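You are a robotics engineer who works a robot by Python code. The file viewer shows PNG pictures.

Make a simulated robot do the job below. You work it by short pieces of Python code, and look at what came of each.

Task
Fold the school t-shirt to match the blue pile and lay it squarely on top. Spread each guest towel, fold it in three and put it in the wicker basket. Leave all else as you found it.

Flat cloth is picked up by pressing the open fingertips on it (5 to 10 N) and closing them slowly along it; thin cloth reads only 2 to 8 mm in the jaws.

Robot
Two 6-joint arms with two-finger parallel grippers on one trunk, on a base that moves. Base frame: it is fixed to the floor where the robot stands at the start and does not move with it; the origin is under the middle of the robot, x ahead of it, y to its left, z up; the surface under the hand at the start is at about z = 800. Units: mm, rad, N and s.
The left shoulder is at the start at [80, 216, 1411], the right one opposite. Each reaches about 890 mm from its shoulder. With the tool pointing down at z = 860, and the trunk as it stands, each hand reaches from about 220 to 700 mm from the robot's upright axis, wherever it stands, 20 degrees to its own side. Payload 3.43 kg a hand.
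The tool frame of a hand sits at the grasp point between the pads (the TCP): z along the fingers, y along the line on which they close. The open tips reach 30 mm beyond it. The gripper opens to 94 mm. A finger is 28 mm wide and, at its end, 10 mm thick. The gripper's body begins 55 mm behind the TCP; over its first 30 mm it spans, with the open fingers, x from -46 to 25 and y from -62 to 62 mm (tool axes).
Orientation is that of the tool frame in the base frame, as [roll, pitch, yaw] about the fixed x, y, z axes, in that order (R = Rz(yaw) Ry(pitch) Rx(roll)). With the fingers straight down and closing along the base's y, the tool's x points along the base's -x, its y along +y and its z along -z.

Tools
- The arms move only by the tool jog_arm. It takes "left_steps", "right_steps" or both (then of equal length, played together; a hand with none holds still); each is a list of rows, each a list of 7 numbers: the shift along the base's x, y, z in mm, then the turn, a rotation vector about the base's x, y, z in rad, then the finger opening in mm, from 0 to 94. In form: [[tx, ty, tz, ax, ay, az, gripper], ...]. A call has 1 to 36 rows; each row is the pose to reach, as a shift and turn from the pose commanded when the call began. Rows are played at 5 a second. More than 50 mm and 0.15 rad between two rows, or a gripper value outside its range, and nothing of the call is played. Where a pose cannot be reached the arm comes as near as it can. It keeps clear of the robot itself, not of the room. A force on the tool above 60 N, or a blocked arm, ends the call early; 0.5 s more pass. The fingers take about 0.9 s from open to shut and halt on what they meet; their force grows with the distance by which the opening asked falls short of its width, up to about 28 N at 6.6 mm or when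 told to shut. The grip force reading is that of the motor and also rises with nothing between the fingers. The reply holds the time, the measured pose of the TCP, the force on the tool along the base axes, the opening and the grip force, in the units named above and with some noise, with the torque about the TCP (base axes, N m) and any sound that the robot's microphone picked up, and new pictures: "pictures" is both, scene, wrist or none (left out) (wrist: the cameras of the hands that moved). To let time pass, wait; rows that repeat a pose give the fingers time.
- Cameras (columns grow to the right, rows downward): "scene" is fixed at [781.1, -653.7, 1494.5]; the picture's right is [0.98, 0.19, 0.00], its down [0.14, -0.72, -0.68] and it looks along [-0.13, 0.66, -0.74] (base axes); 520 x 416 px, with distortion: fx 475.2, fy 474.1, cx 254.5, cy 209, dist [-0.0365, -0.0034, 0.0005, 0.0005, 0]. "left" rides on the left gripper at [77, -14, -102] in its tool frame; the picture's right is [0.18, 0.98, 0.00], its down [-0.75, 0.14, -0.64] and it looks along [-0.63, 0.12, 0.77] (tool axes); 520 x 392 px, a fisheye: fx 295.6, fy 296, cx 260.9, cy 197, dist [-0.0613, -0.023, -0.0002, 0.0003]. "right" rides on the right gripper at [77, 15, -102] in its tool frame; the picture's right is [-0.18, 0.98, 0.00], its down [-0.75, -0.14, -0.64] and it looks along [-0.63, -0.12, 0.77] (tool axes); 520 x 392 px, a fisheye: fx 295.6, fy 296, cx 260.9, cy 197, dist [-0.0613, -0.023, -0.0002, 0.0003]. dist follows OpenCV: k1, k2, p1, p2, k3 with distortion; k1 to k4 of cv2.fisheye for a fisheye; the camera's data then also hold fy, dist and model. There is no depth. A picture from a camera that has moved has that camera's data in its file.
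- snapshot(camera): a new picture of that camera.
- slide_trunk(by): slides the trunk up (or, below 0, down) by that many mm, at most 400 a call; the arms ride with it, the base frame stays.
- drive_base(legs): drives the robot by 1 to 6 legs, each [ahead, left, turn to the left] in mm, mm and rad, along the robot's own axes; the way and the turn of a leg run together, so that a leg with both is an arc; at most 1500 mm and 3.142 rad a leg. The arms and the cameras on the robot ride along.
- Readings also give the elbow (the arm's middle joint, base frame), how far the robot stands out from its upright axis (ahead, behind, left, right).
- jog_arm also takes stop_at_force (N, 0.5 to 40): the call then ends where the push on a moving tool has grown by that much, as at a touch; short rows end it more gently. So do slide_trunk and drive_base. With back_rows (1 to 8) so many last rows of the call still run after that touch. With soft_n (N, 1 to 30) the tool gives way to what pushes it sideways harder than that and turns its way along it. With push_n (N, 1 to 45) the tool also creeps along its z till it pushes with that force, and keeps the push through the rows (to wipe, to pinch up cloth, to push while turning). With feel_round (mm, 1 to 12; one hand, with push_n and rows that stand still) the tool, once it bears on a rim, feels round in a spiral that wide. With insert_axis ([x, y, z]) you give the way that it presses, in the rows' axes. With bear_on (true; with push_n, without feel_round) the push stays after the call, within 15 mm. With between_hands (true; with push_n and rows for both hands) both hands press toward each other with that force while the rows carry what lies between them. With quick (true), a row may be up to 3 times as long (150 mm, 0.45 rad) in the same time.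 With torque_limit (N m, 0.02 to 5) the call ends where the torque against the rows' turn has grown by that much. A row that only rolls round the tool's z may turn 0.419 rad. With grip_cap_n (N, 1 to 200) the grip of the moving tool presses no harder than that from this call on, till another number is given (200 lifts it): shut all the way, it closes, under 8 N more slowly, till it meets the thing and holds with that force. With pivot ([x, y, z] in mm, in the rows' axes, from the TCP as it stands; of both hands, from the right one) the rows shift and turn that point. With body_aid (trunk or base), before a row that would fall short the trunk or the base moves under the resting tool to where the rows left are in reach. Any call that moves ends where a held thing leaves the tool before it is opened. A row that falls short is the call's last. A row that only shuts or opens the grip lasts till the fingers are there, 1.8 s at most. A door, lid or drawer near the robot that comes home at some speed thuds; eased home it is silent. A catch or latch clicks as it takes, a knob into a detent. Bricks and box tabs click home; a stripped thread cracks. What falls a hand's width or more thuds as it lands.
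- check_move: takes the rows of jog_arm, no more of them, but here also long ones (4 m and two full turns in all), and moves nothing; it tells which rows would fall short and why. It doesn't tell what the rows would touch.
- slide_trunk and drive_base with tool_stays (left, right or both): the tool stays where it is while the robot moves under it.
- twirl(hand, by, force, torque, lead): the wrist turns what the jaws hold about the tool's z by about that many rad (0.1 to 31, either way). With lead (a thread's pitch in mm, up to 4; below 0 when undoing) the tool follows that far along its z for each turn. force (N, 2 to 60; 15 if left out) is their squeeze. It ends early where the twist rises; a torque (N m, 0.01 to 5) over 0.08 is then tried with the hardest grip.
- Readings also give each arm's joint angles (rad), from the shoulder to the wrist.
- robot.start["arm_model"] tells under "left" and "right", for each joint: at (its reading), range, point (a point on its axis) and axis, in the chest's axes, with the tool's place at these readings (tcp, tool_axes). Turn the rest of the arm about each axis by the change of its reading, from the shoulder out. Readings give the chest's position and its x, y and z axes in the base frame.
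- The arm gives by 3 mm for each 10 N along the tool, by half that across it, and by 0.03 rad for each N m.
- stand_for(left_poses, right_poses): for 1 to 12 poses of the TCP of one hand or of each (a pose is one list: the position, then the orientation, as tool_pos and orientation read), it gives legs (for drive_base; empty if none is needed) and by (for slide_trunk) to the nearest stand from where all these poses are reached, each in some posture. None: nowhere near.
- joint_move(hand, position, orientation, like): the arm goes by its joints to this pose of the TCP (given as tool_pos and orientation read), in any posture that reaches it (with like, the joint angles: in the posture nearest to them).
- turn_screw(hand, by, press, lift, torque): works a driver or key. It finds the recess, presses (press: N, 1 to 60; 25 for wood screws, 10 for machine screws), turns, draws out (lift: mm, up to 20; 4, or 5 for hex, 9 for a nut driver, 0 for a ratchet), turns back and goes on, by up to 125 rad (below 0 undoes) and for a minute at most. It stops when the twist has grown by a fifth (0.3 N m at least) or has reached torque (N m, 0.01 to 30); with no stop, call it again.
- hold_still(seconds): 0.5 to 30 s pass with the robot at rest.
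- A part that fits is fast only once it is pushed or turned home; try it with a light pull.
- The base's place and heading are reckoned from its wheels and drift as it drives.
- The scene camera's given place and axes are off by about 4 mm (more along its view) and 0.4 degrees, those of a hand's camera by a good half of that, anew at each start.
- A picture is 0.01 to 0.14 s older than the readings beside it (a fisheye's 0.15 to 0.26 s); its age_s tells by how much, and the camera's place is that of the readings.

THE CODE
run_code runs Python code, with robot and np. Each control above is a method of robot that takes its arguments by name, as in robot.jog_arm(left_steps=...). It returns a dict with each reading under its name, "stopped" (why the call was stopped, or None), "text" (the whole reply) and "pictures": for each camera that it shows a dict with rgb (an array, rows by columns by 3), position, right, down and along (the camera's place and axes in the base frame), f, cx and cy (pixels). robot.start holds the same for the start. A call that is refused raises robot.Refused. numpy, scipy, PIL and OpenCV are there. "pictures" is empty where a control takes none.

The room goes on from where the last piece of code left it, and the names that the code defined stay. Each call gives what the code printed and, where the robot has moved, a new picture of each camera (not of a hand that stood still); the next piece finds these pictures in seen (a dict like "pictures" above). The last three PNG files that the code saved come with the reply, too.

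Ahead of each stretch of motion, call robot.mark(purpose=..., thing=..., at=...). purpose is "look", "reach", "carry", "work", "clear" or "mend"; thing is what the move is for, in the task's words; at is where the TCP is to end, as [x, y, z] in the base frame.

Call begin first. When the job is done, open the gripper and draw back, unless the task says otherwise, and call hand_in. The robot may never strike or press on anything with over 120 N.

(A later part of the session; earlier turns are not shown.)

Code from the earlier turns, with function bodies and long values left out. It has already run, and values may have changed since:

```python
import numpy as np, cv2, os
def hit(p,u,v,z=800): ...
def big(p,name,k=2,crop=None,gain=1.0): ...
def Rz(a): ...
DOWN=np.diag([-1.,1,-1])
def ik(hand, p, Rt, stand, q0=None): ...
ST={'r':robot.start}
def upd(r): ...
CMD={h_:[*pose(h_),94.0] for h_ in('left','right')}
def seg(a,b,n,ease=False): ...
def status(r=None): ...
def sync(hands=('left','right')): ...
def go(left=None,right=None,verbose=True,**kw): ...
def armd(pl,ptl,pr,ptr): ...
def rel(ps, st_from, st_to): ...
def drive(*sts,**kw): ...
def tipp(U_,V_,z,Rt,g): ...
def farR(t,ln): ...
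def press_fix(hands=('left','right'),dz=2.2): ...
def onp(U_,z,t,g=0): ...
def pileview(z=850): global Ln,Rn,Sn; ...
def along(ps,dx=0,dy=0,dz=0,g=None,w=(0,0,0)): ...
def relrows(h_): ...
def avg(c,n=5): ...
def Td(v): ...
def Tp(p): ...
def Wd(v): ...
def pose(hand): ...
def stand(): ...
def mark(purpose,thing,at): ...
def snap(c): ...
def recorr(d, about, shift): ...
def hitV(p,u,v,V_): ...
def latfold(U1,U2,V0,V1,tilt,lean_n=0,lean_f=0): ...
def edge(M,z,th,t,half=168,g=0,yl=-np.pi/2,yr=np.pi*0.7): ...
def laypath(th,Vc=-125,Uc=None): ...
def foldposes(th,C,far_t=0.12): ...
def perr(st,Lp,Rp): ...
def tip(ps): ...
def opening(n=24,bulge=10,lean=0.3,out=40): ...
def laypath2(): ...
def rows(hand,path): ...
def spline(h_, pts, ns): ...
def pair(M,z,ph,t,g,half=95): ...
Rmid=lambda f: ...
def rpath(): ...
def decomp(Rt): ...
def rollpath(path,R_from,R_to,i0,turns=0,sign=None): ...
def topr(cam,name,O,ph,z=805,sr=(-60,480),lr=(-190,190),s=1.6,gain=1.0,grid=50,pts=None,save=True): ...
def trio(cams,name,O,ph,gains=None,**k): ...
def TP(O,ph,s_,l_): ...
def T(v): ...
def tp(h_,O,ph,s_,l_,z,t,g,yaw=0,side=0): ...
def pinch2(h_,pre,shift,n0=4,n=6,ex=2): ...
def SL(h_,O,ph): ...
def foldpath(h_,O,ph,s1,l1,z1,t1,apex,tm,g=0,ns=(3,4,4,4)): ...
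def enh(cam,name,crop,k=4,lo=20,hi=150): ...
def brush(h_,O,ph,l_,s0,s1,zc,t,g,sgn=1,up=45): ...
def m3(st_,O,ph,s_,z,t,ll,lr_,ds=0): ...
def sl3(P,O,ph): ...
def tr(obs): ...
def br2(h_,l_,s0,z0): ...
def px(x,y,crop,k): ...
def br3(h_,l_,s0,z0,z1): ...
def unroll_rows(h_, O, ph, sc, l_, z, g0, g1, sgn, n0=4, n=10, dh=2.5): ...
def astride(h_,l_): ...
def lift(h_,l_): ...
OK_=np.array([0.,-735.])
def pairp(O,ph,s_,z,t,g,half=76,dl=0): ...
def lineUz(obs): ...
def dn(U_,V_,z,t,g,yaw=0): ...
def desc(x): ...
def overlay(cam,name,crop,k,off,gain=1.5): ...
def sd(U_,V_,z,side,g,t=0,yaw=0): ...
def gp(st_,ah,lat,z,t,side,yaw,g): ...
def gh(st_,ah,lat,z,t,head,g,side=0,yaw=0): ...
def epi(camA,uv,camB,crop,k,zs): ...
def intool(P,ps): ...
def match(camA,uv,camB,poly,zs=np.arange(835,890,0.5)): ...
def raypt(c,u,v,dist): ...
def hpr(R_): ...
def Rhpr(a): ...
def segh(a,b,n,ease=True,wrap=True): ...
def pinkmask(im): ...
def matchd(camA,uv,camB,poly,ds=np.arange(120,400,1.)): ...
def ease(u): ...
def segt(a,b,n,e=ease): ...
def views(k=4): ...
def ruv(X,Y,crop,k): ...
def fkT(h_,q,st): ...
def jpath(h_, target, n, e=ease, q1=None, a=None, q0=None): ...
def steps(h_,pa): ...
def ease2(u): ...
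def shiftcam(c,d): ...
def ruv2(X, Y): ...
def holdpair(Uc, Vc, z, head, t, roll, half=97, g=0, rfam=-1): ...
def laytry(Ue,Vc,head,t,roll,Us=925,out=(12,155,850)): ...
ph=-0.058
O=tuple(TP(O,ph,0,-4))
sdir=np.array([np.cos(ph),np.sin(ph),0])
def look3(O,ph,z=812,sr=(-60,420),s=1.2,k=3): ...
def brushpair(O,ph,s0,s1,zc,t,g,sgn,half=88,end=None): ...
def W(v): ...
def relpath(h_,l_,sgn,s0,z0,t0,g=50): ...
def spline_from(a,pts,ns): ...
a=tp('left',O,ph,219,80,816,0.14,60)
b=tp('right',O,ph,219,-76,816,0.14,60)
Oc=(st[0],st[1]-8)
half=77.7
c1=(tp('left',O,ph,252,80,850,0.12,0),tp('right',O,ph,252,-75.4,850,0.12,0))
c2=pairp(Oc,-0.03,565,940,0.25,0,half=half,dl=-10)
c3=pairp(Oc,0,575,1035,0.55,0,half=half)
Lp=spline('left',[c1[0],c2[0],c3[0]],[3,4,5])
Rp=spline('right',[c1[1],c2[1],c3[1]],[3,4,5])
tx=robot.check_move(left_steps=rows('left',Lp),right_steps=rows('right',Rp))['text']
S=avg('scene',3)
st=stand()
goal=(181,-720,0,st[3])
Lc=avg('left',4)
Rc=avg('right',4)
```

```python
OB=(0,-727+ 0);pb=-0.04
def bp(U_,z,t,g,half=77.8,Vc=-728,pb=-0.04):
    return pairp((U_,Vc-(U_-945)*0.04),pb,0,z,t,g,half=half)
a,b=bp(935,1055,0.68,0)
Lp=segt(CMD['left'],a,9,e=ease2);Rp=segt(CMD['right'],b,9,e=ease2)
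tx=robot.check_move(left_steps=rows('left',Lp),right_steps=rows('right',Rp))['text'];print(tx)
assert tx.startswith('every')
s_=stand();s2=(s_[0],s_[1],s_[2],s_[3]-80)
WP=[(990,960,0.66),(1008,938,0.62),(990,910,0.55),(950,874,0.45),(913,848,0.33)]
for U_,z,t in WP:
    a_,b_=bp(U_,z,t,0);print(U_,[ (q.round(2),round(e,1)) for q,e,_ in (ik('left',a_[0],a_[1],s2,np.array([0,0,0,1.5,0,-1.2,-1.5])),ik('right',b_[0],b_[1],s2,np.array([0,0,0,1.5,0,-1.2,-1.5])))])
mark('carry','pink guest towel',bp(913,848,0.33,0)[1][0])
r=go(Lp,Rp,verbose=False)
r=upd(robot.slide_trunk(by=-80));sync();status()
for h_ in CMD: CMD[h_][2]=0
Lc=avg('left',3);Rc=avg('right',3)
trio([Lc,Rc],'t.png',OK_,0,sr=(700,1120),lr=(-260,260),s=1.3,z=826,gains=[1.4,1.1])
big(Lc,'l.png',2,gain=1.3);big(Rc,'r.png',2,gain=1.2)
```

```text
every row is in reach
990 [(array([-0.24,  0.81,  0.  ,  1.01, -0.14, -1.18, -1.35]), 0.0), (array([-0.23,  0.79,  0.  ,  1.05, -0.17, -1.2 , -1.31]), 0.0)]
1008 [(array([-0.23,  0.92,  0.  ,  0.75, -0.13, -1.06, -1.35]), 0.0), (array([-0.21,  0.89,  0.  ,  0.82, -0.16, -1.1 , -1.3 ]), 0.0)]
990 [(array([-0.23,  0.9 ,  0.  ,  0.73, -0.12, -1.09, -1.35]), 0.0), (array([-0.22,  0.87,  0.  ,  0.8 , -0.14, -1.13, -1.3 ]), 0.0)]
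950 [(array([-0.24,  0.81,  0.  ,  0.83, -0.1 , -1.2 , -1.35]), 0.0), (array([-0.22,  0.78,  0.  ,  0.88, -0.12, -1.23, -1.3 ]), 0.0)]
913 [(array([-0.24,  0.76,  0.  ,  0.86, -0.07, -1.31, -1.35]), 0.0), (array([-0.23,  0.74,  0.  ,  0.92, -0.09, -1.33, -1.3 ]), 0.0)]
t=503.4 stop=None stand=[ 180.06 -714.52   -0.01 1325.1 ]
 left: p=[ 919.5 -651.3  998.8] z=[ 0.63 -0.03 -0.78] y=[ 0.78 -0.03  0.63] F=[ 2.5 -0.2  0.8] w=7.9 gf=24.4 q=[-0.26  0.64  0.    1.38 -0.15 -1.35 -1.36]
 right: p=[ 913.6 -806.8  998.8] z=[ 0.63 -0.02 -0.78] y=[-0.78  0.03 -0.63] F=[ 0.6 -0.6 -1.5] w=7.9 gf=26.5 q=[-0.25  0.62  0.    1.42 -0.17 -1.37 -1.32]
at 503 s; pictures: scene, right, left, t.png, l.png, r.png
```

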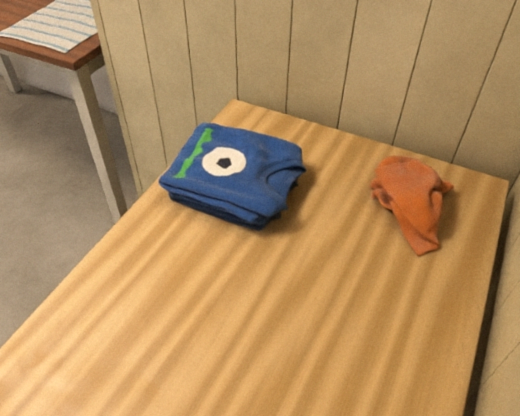

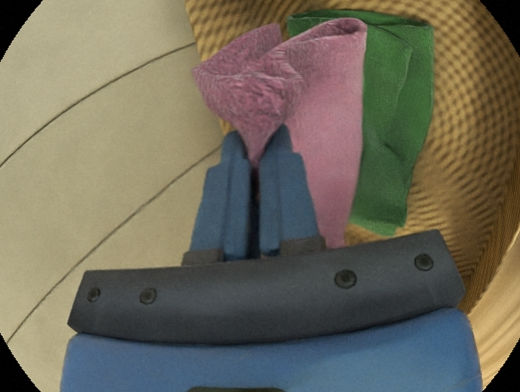

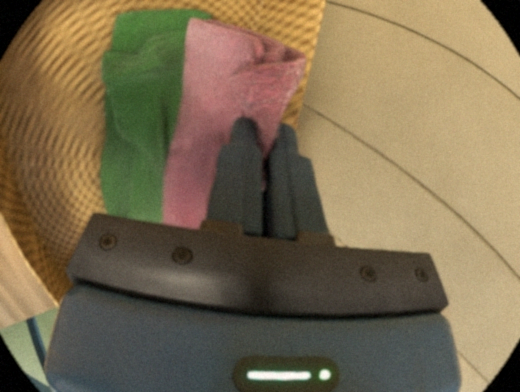

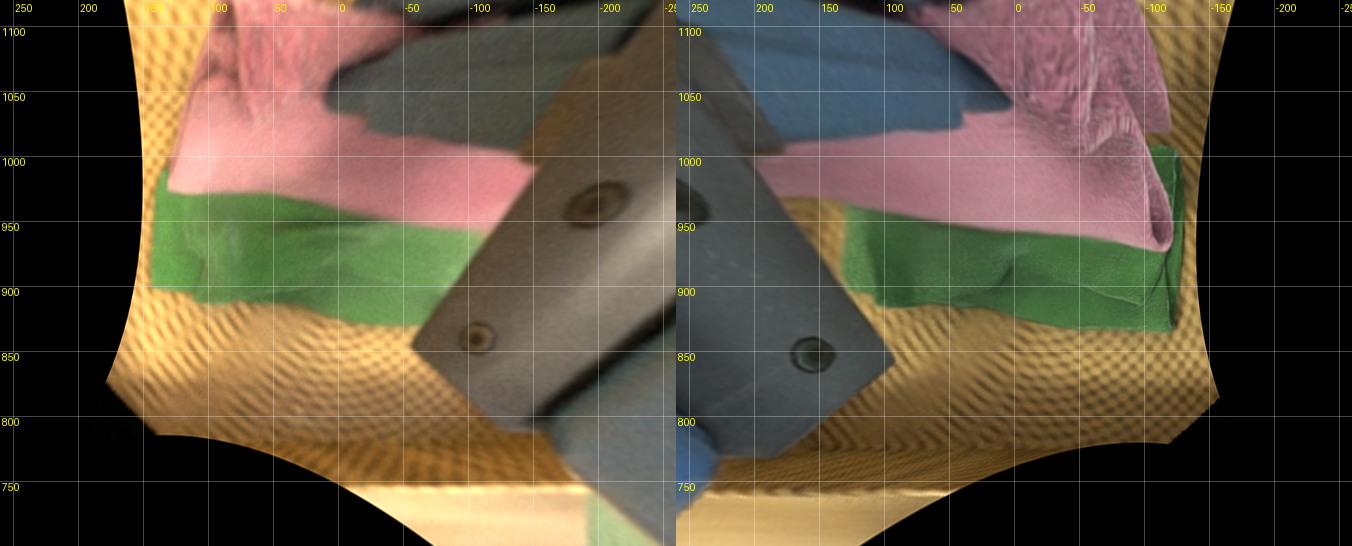

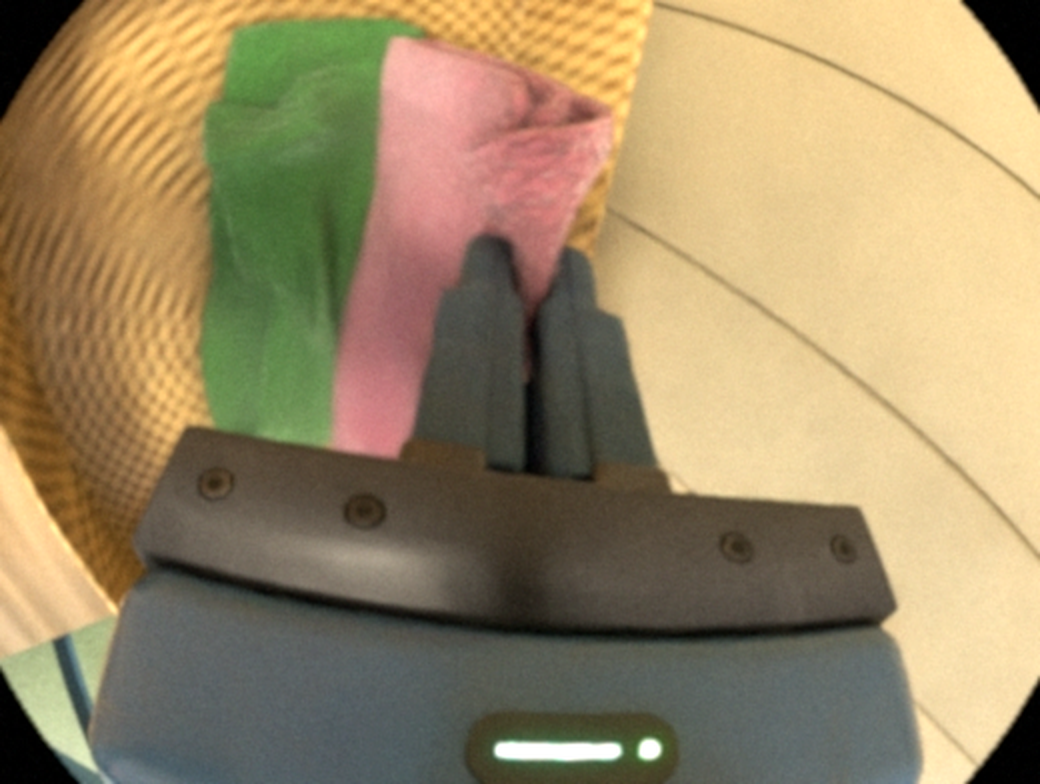

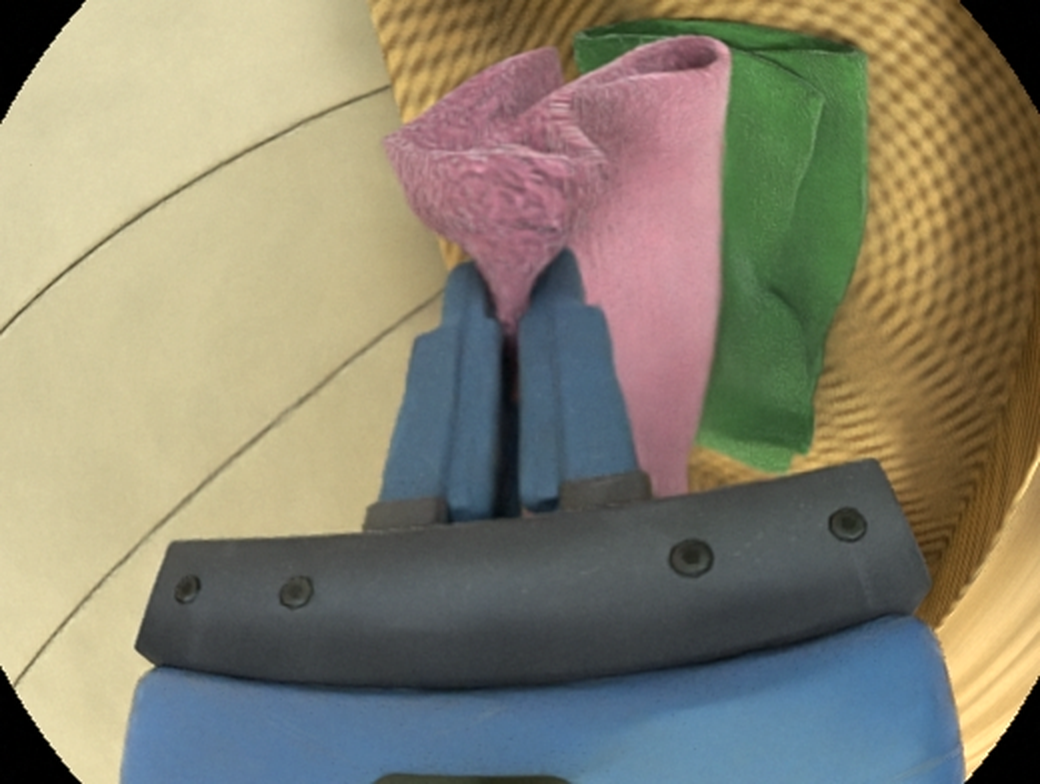

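```python
WP=[(995,962,0.7,-0.03),(1022,940,0.72,-0.02),(992,922,0.62,-0.03),(953,888,0.48,-0.05),(928,862,0.38,-0.06),(913,848,0.33,-0.07)]
PP=[bp(U_,z,t,0,pb=p_) for U_,z,t,p_ in WP];ns=[4,3,3,4,3,3]
Lp=spline('left',[p[0] for p in PP],ns);Rp=spline('right',[p[1] for p in PP],ns)
tx=robot.check_move(left_steps=rows('left',Lp),right_steps=rows('right',Rp))['text'];print(tx)
assert tx.startswith('every')
r=go(Lp,Rp)
Lc=avg('left',3);Rc=avg('right',3)
trio([Lc,Rc],'t.png',OK_,0,sr=(760,1120),lr=(-220,220),s=1.5,z=842,gains=[1.4,1.1])
big(Lc,'l.png',2,gain=1.3);big(Rc,'r.png',2,gain=1.2)
```

```text
every row is in reach
t=510.6 stop=None stand=[ 180.06 -714.52   -0.01 1325.1 ]
 left: p=[ 908.3 -648.3  876. ] z=[ 0.32 -0.02 -0.95] y=[ 0.94 -0.07  0.32] F=[ 3.  -0.2  1.6] w=7.8 gf=24.3 q=[-0.24  0.77  0.    0.85 -0.06 -1.3  -1.39]
 right: p=[ 897.3 -803.4  875.8] z=[ 0.32 -0.02 -0.95] y=[-0.94  0.07 -0.32] F=[ 1.2 -0.5  0.5] w=7.9 gf=25.8 q=[-0.24  0.72  0.    0.94 -0.1  -1.35 -1.26]
  >> left joints allow a turn about the tool's z of: [1.571, -4.363]
  >> right joints allow a turn about the tool's z of: [4.189, -1.745]
  >> stops so far: 1
at 511 s; pictures: scene, right, left, t.png, l.png, r.png
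```

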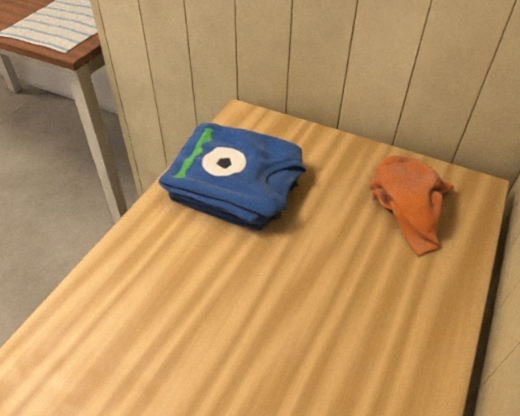

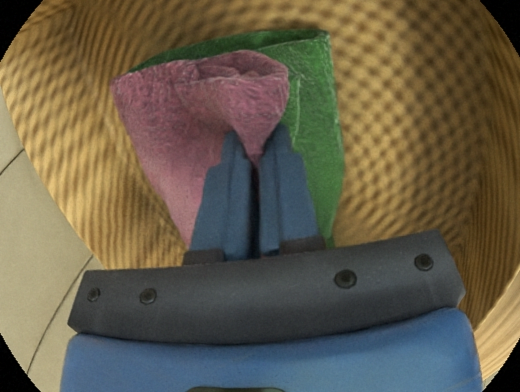

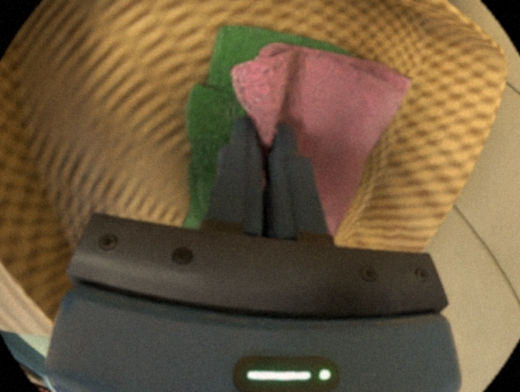

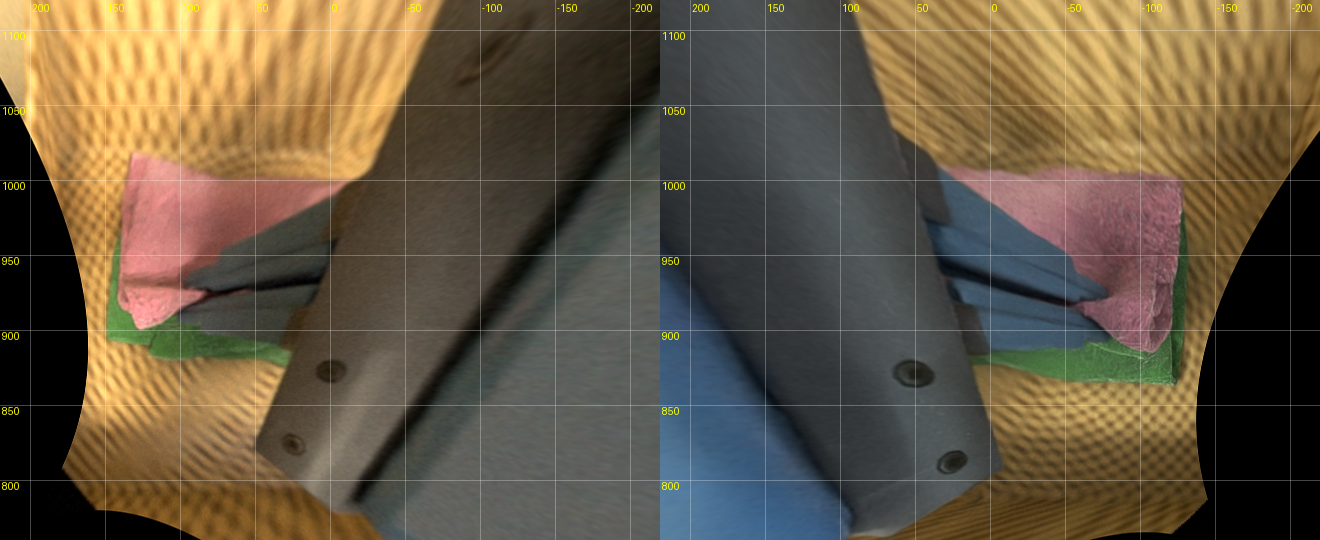

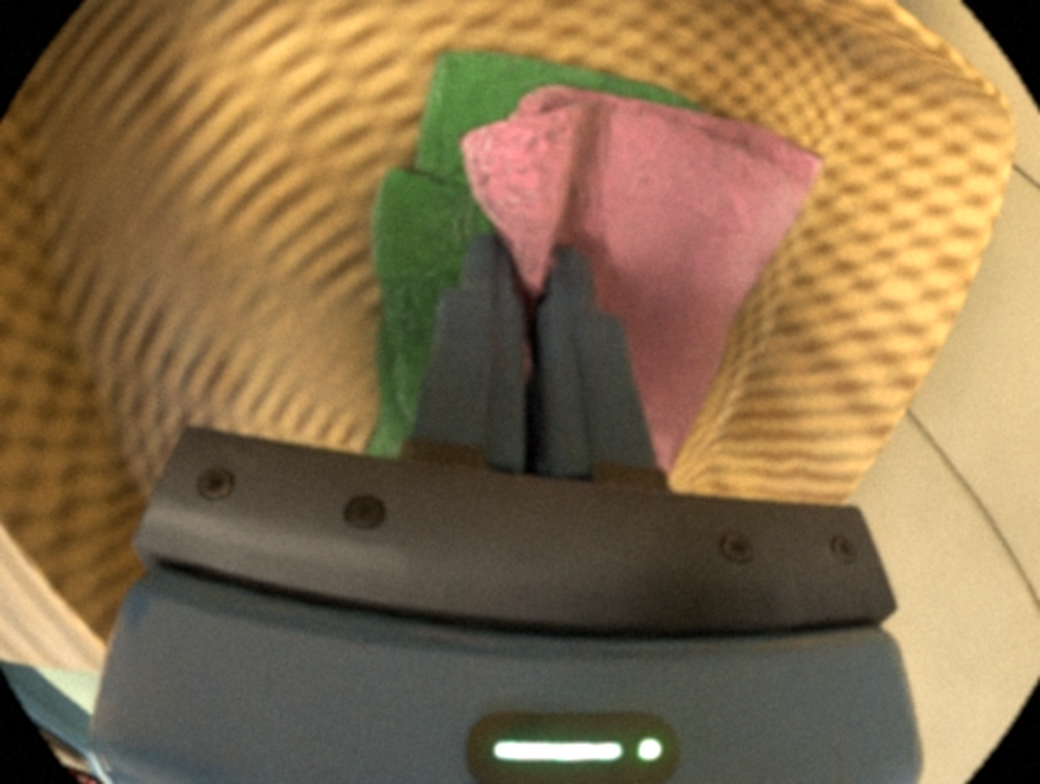

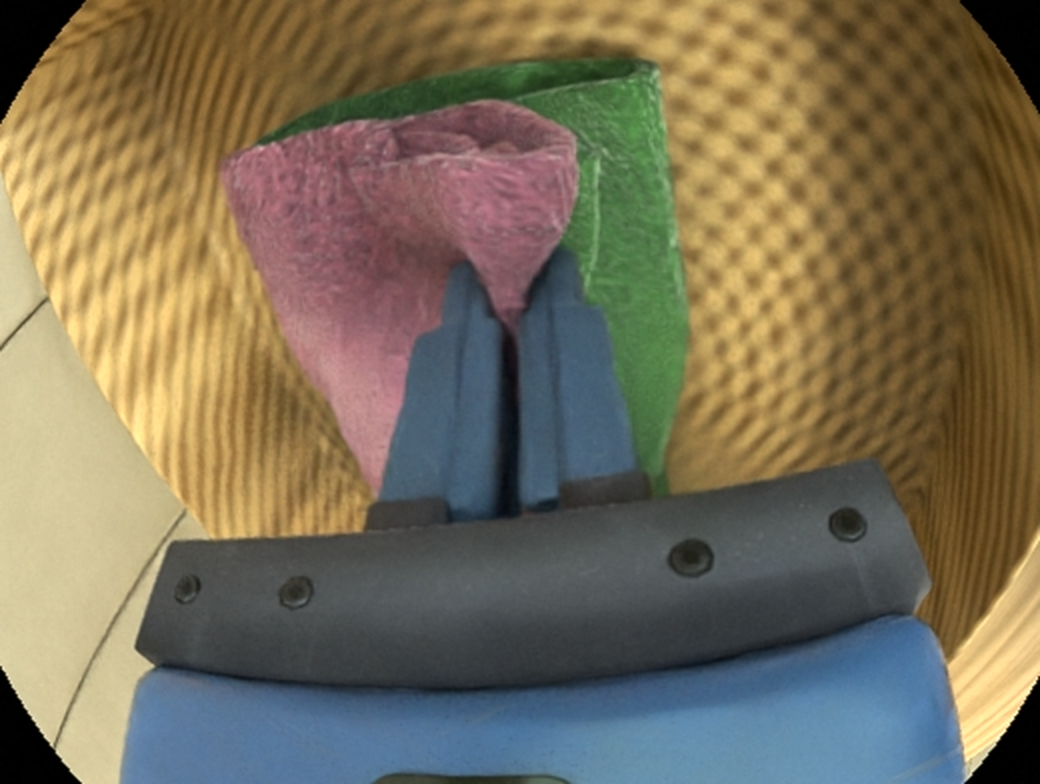

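```python
WP=[(906,847,0.3,15),(898,847,0.27,32),(891,847,0.24,47),(885,848,0.22,60),(883,850,0.22,60),(873,857,0.22,60),(862,866,0.22,60),(855,885,0.24,60),(853,915,0.28,56),(853,945,0.33,52)]
PP=[bp(U_,z,t,g,pb=-0.07) for U_,z,t,g in WP]
Lp=[p[0] for p in PP];Rp=[p[1] for p in PP]
tx=robot.check_move(left_steps=rows('left',Lp),right_steps=rows('right',Rp))['text'];print(tx)
assert tx.startswith('every')
mark('clear','pink guest towel',Rp[-1][0])
r=go(Lp,Rp)
Lc=avg('left',4);Rc=avg('right',4)
trio([Lc,Rc],'t.png',OK_,0,sr=(760,1120),lr=(-220,220),s=1.5,z=842,gains=[1.4,1.1])
big(Lc,'l.png',2,gain=1.3);big(Rc,'r.png',2,gain=1.2)
```

```text
every row is in reach
t=513.2 stop=None stand=[ 179.97 -714.54   -0.01 1325.1 ]
 left: p=[ 847.8 -645.2  972.5] z=[ 0.32 -0.02 -0.95] y=[ 0.94 -0.06  0.32] F=[2.3 0.2 0.1] w=51.4 gf=0.0 q=[-0.26  0.62  0.    1.44 -0.06 -1.73 -1.4 ]
 right: p=[ 836.8 -800.4  971.9] z=[ 0.32 -0.03 -0.95] y=[-0.94  0.07 -0.32] F=[-0.2 -0.6 -0.7] w=52.0 gf=0.1 q=[-0.27  0.59  0.    1.48 -0.11 -1.76 -1.28]
  >> left joints allow a turn about the tool's z of: [1.571, -4.363]
  >> right joints allow a turn about the tool's z of: [4.189, -1.745]
  >> stops so far: 1
at 513 s; pictures: scene, right, left, t.png, l.png, r.png
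```

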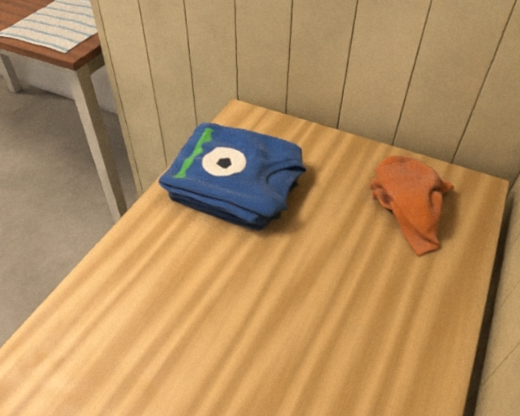

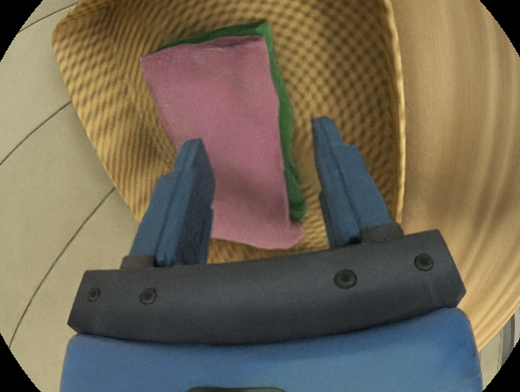

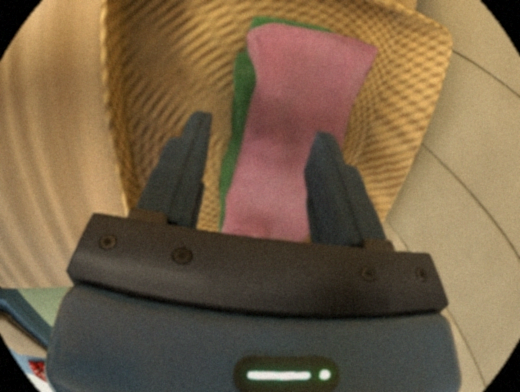

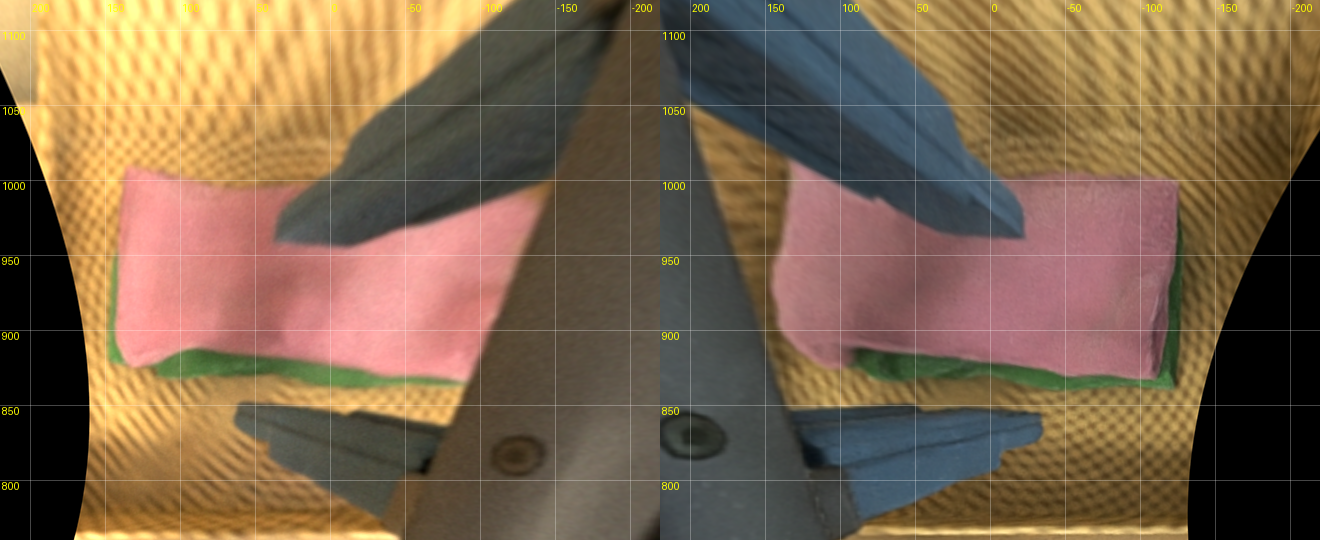

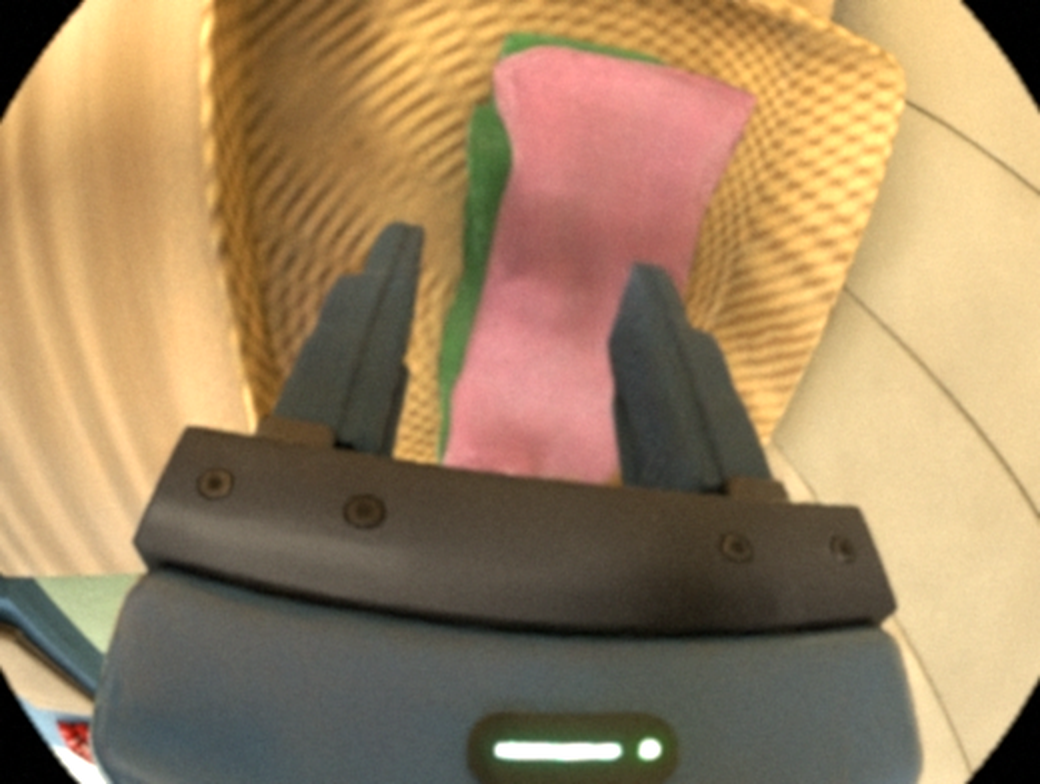

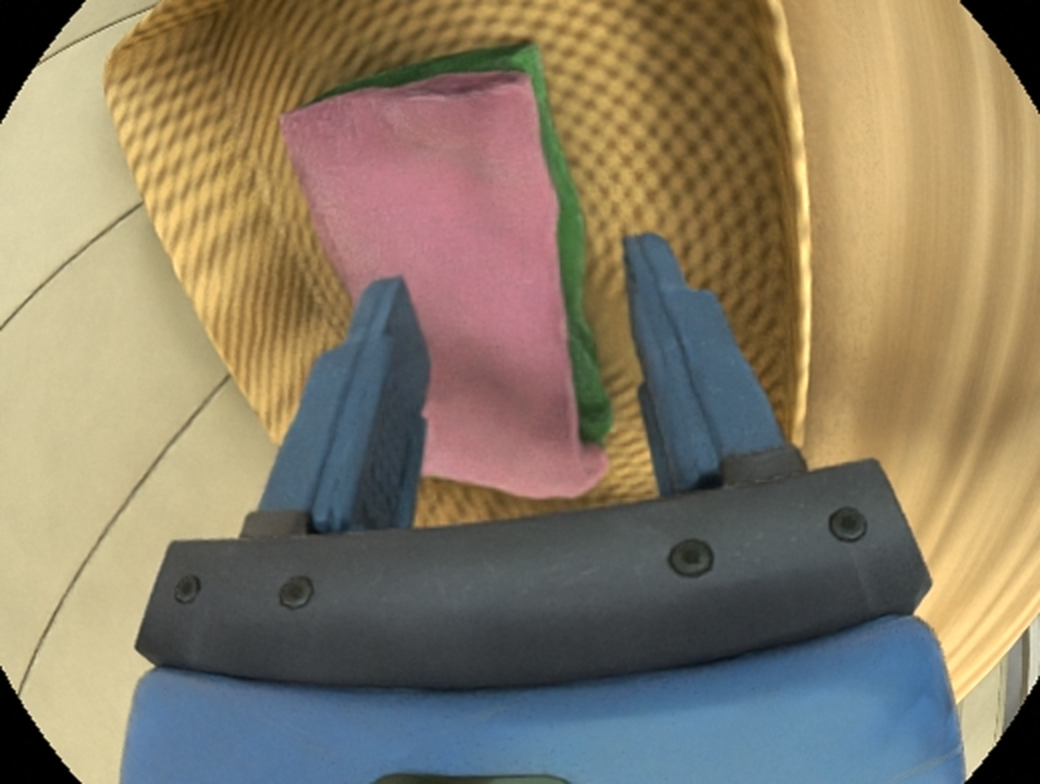

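```python
S=avg('scene',10)
big(S,'s.png',9,(355,140,470,270),1.25)
topr(S,'t.png',(0,300),0,z=820,sr=(760,1060),lr=(-180,180),s=2.6,gain=1.2)
```

```text
at 513 s; pictures: s.png, t.png
```

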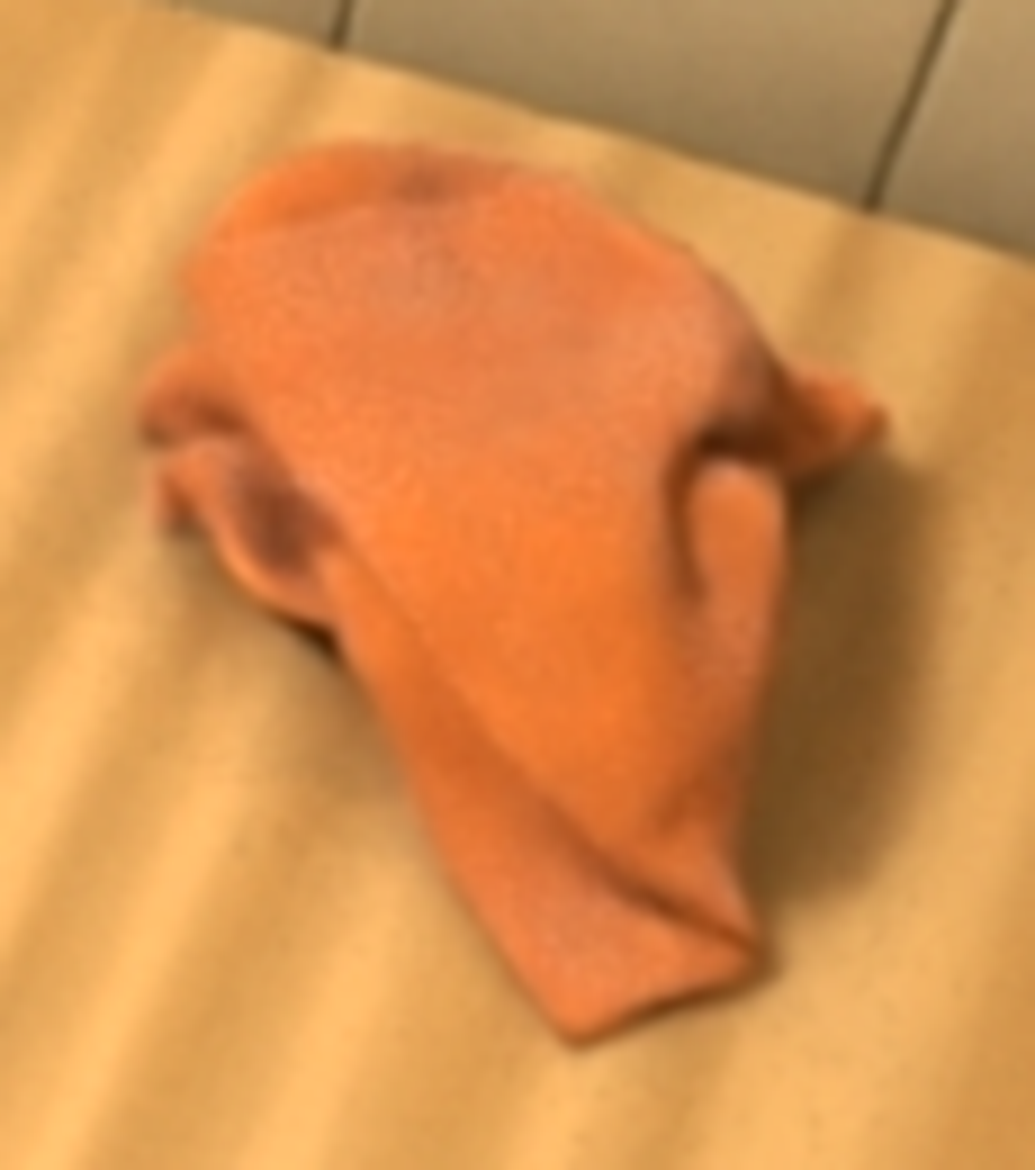

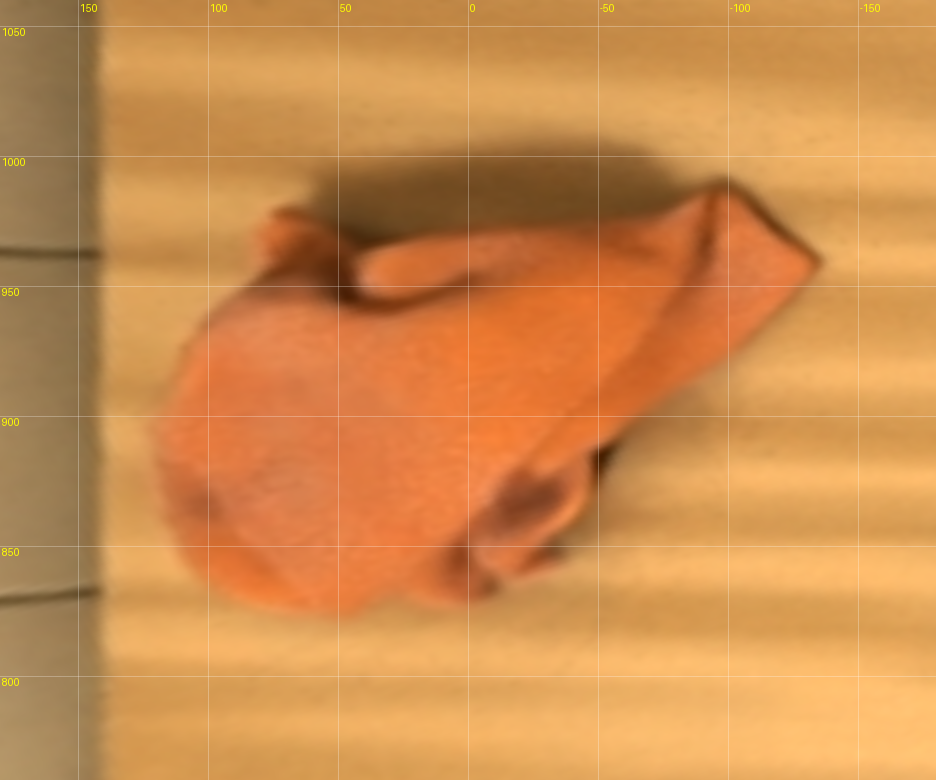

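```python
print([k for k in ST['r'].keys()])
for k in ST['r']:
    if 'stand' in k or 'out' in k or 'elbow' in k: print(k,ST['r'][k])
big(S,'s.png',3,(0,0,260,360),1.1)
for uv in [(97,0),(108,100),(122,195)]: print(hitV(S,*uv,470).round())
for uv in [(118,222),(18,90),(0,350),(45,296)]: print(hit(S,*uv,0).round())
q00=np.array([0,0,0,1.5,0,-1.2,-1.5])
for stv in [(185,100,0.45,1260),(185,100,0.6,1280),(185,100,0.75,1300),(185,40,0.6,1260),(185,160,0.5,1280)]:
    a=tipp(942,205,805,Rz(np.radians(45))@DOWN,44);q,e,pts=ik('right',a[0],a[1],stv,q00)
    b=tipp(850,345,850,Rhpr([0,0.85,np.pi/2]),44);ql,el,ptl=ik('left',b[0],b[1],stv,q00*[1,1,1,1,1,1,-1])
    print(stv,q.round(2),round(e,1),ql.round(2),round(el,1),ptl[3].round())
```

```text
['stopped', 'text', 'time_s', 'left_tool_pos', 'left_orientation', 'left_ft_force', 'left_wrist_torque', 'left_gripper_width', 'left_grip_force', 'left_joint angles', 'left_elbow', 'right_tool_pos', 'right_orientation', 'right_ft_force', 'right_wrist_torque', 'right_gripper_width', 'right_grip_force', 'right_joint angles', 'right_elbow', "left joints allow a turn about the tool's z of", "right joints allow a turn about the tool's z of", 'trunk travel left (down, up)', 'robot x, y, heading', 'stands out', 'chest position', 'chest axes', 'stops so far', 'pictures']
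left_elbow [329.0, -665.0, 1051.0]
right_elbow [245.0, -962.0, 1045.0]
left joints allow a turn about the tool's z of [1.571, -4.363]
right joints allow a turn about the tool's z of [4.189, -1.745]
stands out [710.0, 370.0, 360.0, 370.0]
[ 30. 470. 975.]
[-24. 470. 655.]
[-83. 470. 209.]
[-165.  480.   -0.]
[-1291.  1013.     0.]
[-166. -167.    0.]
[-181.   67.    0.]
(185, 100, 0.45, 1260) [ 0.03  1.1   0.    0.3   0.   -1.4  -0.36] 0.7 [-0.42  0.46  0.    1.39  0.03 -1.    1.53] 0.0 [358. 335. 953.]
(185, 100, 0.6, 1280) [ 0.2   0.86  0.    0.72 -0.   -1.59 -0.39] 0.0 [-0.56  0.56  0.    1.16  0.04 -0.87  1.52] 0.0 [354. 332. 994.]
(185, 100, 0.75, 1300) [ 0.39  0.74  0.    0.9  -0.   -1.64 -0.42] 0.0 [-0.69  0.7   0.    0.86  0.07 -0.71  1.48] 0.0 [ 357.  327. 1046.]
(185, 40, 0.6, 1260) [ 0.12  1.03  0.    0.45  0.   -1.48 -0.3 ] 0.0 [-0.45  0.59  0.    1.18  0.14 -0.93  1.39] 0.0 [358. 298. 979.]
(185, 160, 0.5, 1280) [ 0.18  0.85  0.    0.74 -0.   -1.59 -0.46] 0.0 [-0.58  0.5   0.    1.27 -0.08 -0.92  1.67] 0.0 [356. 371. 979.]
at 513 s; pictures: s.png
```

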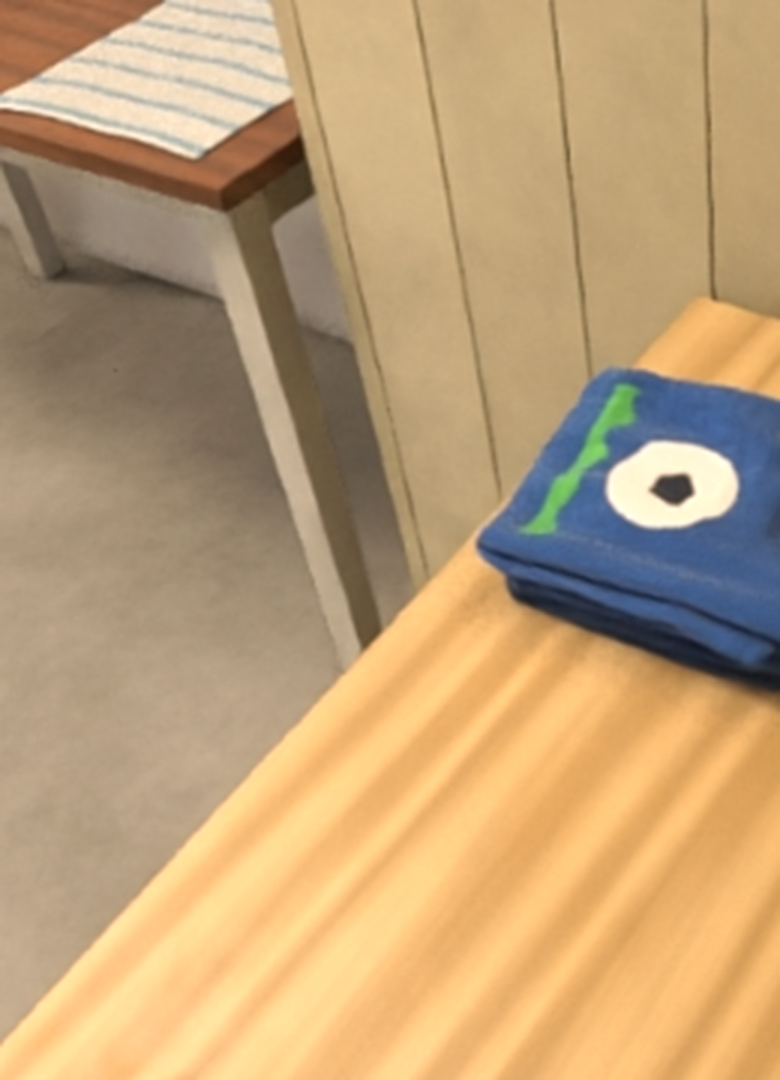

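```python
st=stand();SG=(183,0,0.65,st[3])
SGlow=(183,0,0.65,1270)
# travel poses, defined at the goal stand
tL=tipp(690,300,1030,Rhpr([0.55,0.8,-np.pi/2]),46);tR=tipp(800,140,1000,Rhpr([0.62,0.65,0.25]),44)
a=rel(tL,SG,st);b=rel(tR,SG,st);print(tip(a).round(),tip(b).round())
n=11
Lp=segt(CMD['left'],a,n,e=ease2);Rp=segt(CMD['right'],b,n,e=ease2)
for P_ in (Lp,Rp):
    for j,p in enumerate(P_): p[0]=p[0]+np.array([0,0,12])*np.sin(np.pi*(j+1)/n)
print(steps('left',Lp),steps('right',Rp))
print(robot.check_move(left_steps=rows('left',Lp),right_steps=rows('right',Rp))['text'])
for nm,a_,b_ in (('look',tipp(785,305,925,Rhpr([0.55,0.85,-np.pi/2]),46),tipp(915,180,890,Rhpr([0.73,0.35,0]),44)),('grasp',tipp(855,355,850,Rhpr([0.55,0.9,-np.pi/2]),46),tipp(942,205,803,Rhpr([0.73,0.18,0]),44))):
    ql,el,pl=ik('left',a_[0],a_[1],SGlow,q00);qr,er,pr_=ik('right',b_[0],b_[1],SGlow,q00*[1,1,1,1,1,1,0])
    print(nm,ql.round(2),round(el,1),qr.round(2),round(er,1),round(armd(a_[0],pl,b_[0],pr_)),[p.round() for p in pl[3:6]])
print(ST['r']['trunk travel left (down, up)'])
```

```text
[ 765. -788. 1030.] [ 753. -982. 1000.]
(np.float64(21.8), 0.054) (np.float64(24.3), 0.151)
every row is in reach
look [-0.66  0.53  0.    1.48 -0.43 -1.28 -1.04] 0.0 [ 0.17  0.62  0.    1.43  0.09 -1.71 -0.22] 0.0 180 [array([332., 217., 977.]), array([440., 215., 987.]), array([ 635.,  213., 1080.])]
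grasp [-0.58  0.71  0.    0.9  -0.51 -0.84 -0.9 ] 0.0 [ 0.14  0.83  0.    0.79  0.04 -1.45 -0.22] 0.0 176 [array([ 380.,  238., 1020.]), array([483., 244., 987.]), array([698., 259., 996.])]
[-656.0, 184.0]
at 513 s; pictures: scene
```

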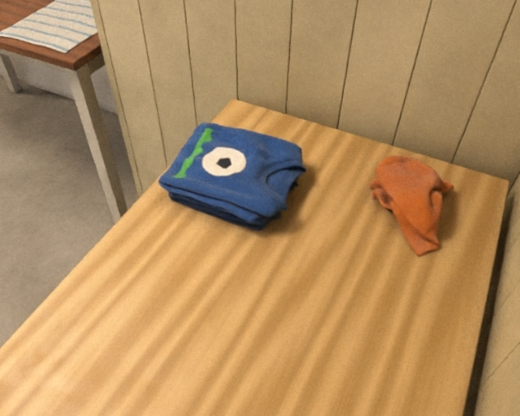

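```python
sh=np.array([-np.sin(0.65),np.cos(0.65),0])*35
tL=tipp(*(np.array([690,300,1030])+sh),Rhpr([0.55,0.8,-np.pi/2]),46);tR=tipp(*(np.array([800,140,1000])+sh),Rhpr([0.62,0.65,0.25]),44)
a=rel(tL,SG,st);b=rel(tR,SG,st)
n=13
Lp=segt(CMD['left'],a,n,e=ease2);Rp=segt(CMD['right'],b,n,e=ease2)
for P_ in (Lp,Rp):
    for j,p in enumerate(P_): p[0]=p[0]+np.array([0,0,12])*np.sin(np.pi*(j+1)/n)
tx=robot.check_move(left_steps=rows('left',Lp),right_steps=rows('right',Rp))['text'];print(tx)
assert tx.startswith('every')
mark('reach','orange guest towel',tR[0])
r=go(Lp,Rp,verbose=False)
r=drive((180,-330,0.0,st[3]),SG)
CMD['left'][2]=46;CMD['right'][2]=44
S=avg('scene',3);Lc=avg('left',3);Rc=avg('right',3)
big(S,'s.png',2);big(Lc,'l.png',2,gain=1.3);big(Rc,'r.png',2,gain=1.2)
```

```text
every row is in reach
t=522.0 stop=None stand=[ 177.41   -0.08    0.65 1325.1 ]
 left: p=[ 645.8  317.8 1050.6] z=[ 0.61  0.38 -0.7 ] y=[0.59 0.36 0.72] F=[ 1.   2.8 -0.6] w=45.4 gf=0.1 q=[-0.6   0.34  0.    2.01 -0.35 -1.61 -1.22]
 right: p=[ 758.7  157.3 1023.1] z=[ 0.49  0.35 -0.8 ] y=[-0.72  0.67 -0.15] F=[ 1.1 -0.2 -1.5] w=46.0 gf=0.1 q=[ 0.02  0.2   0.    2.2  -0.01 -1.75 -0.24]
  >> stops so far: 1
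at 522 s; pictures: scene, right, left, s.png, l.png, r.png
```

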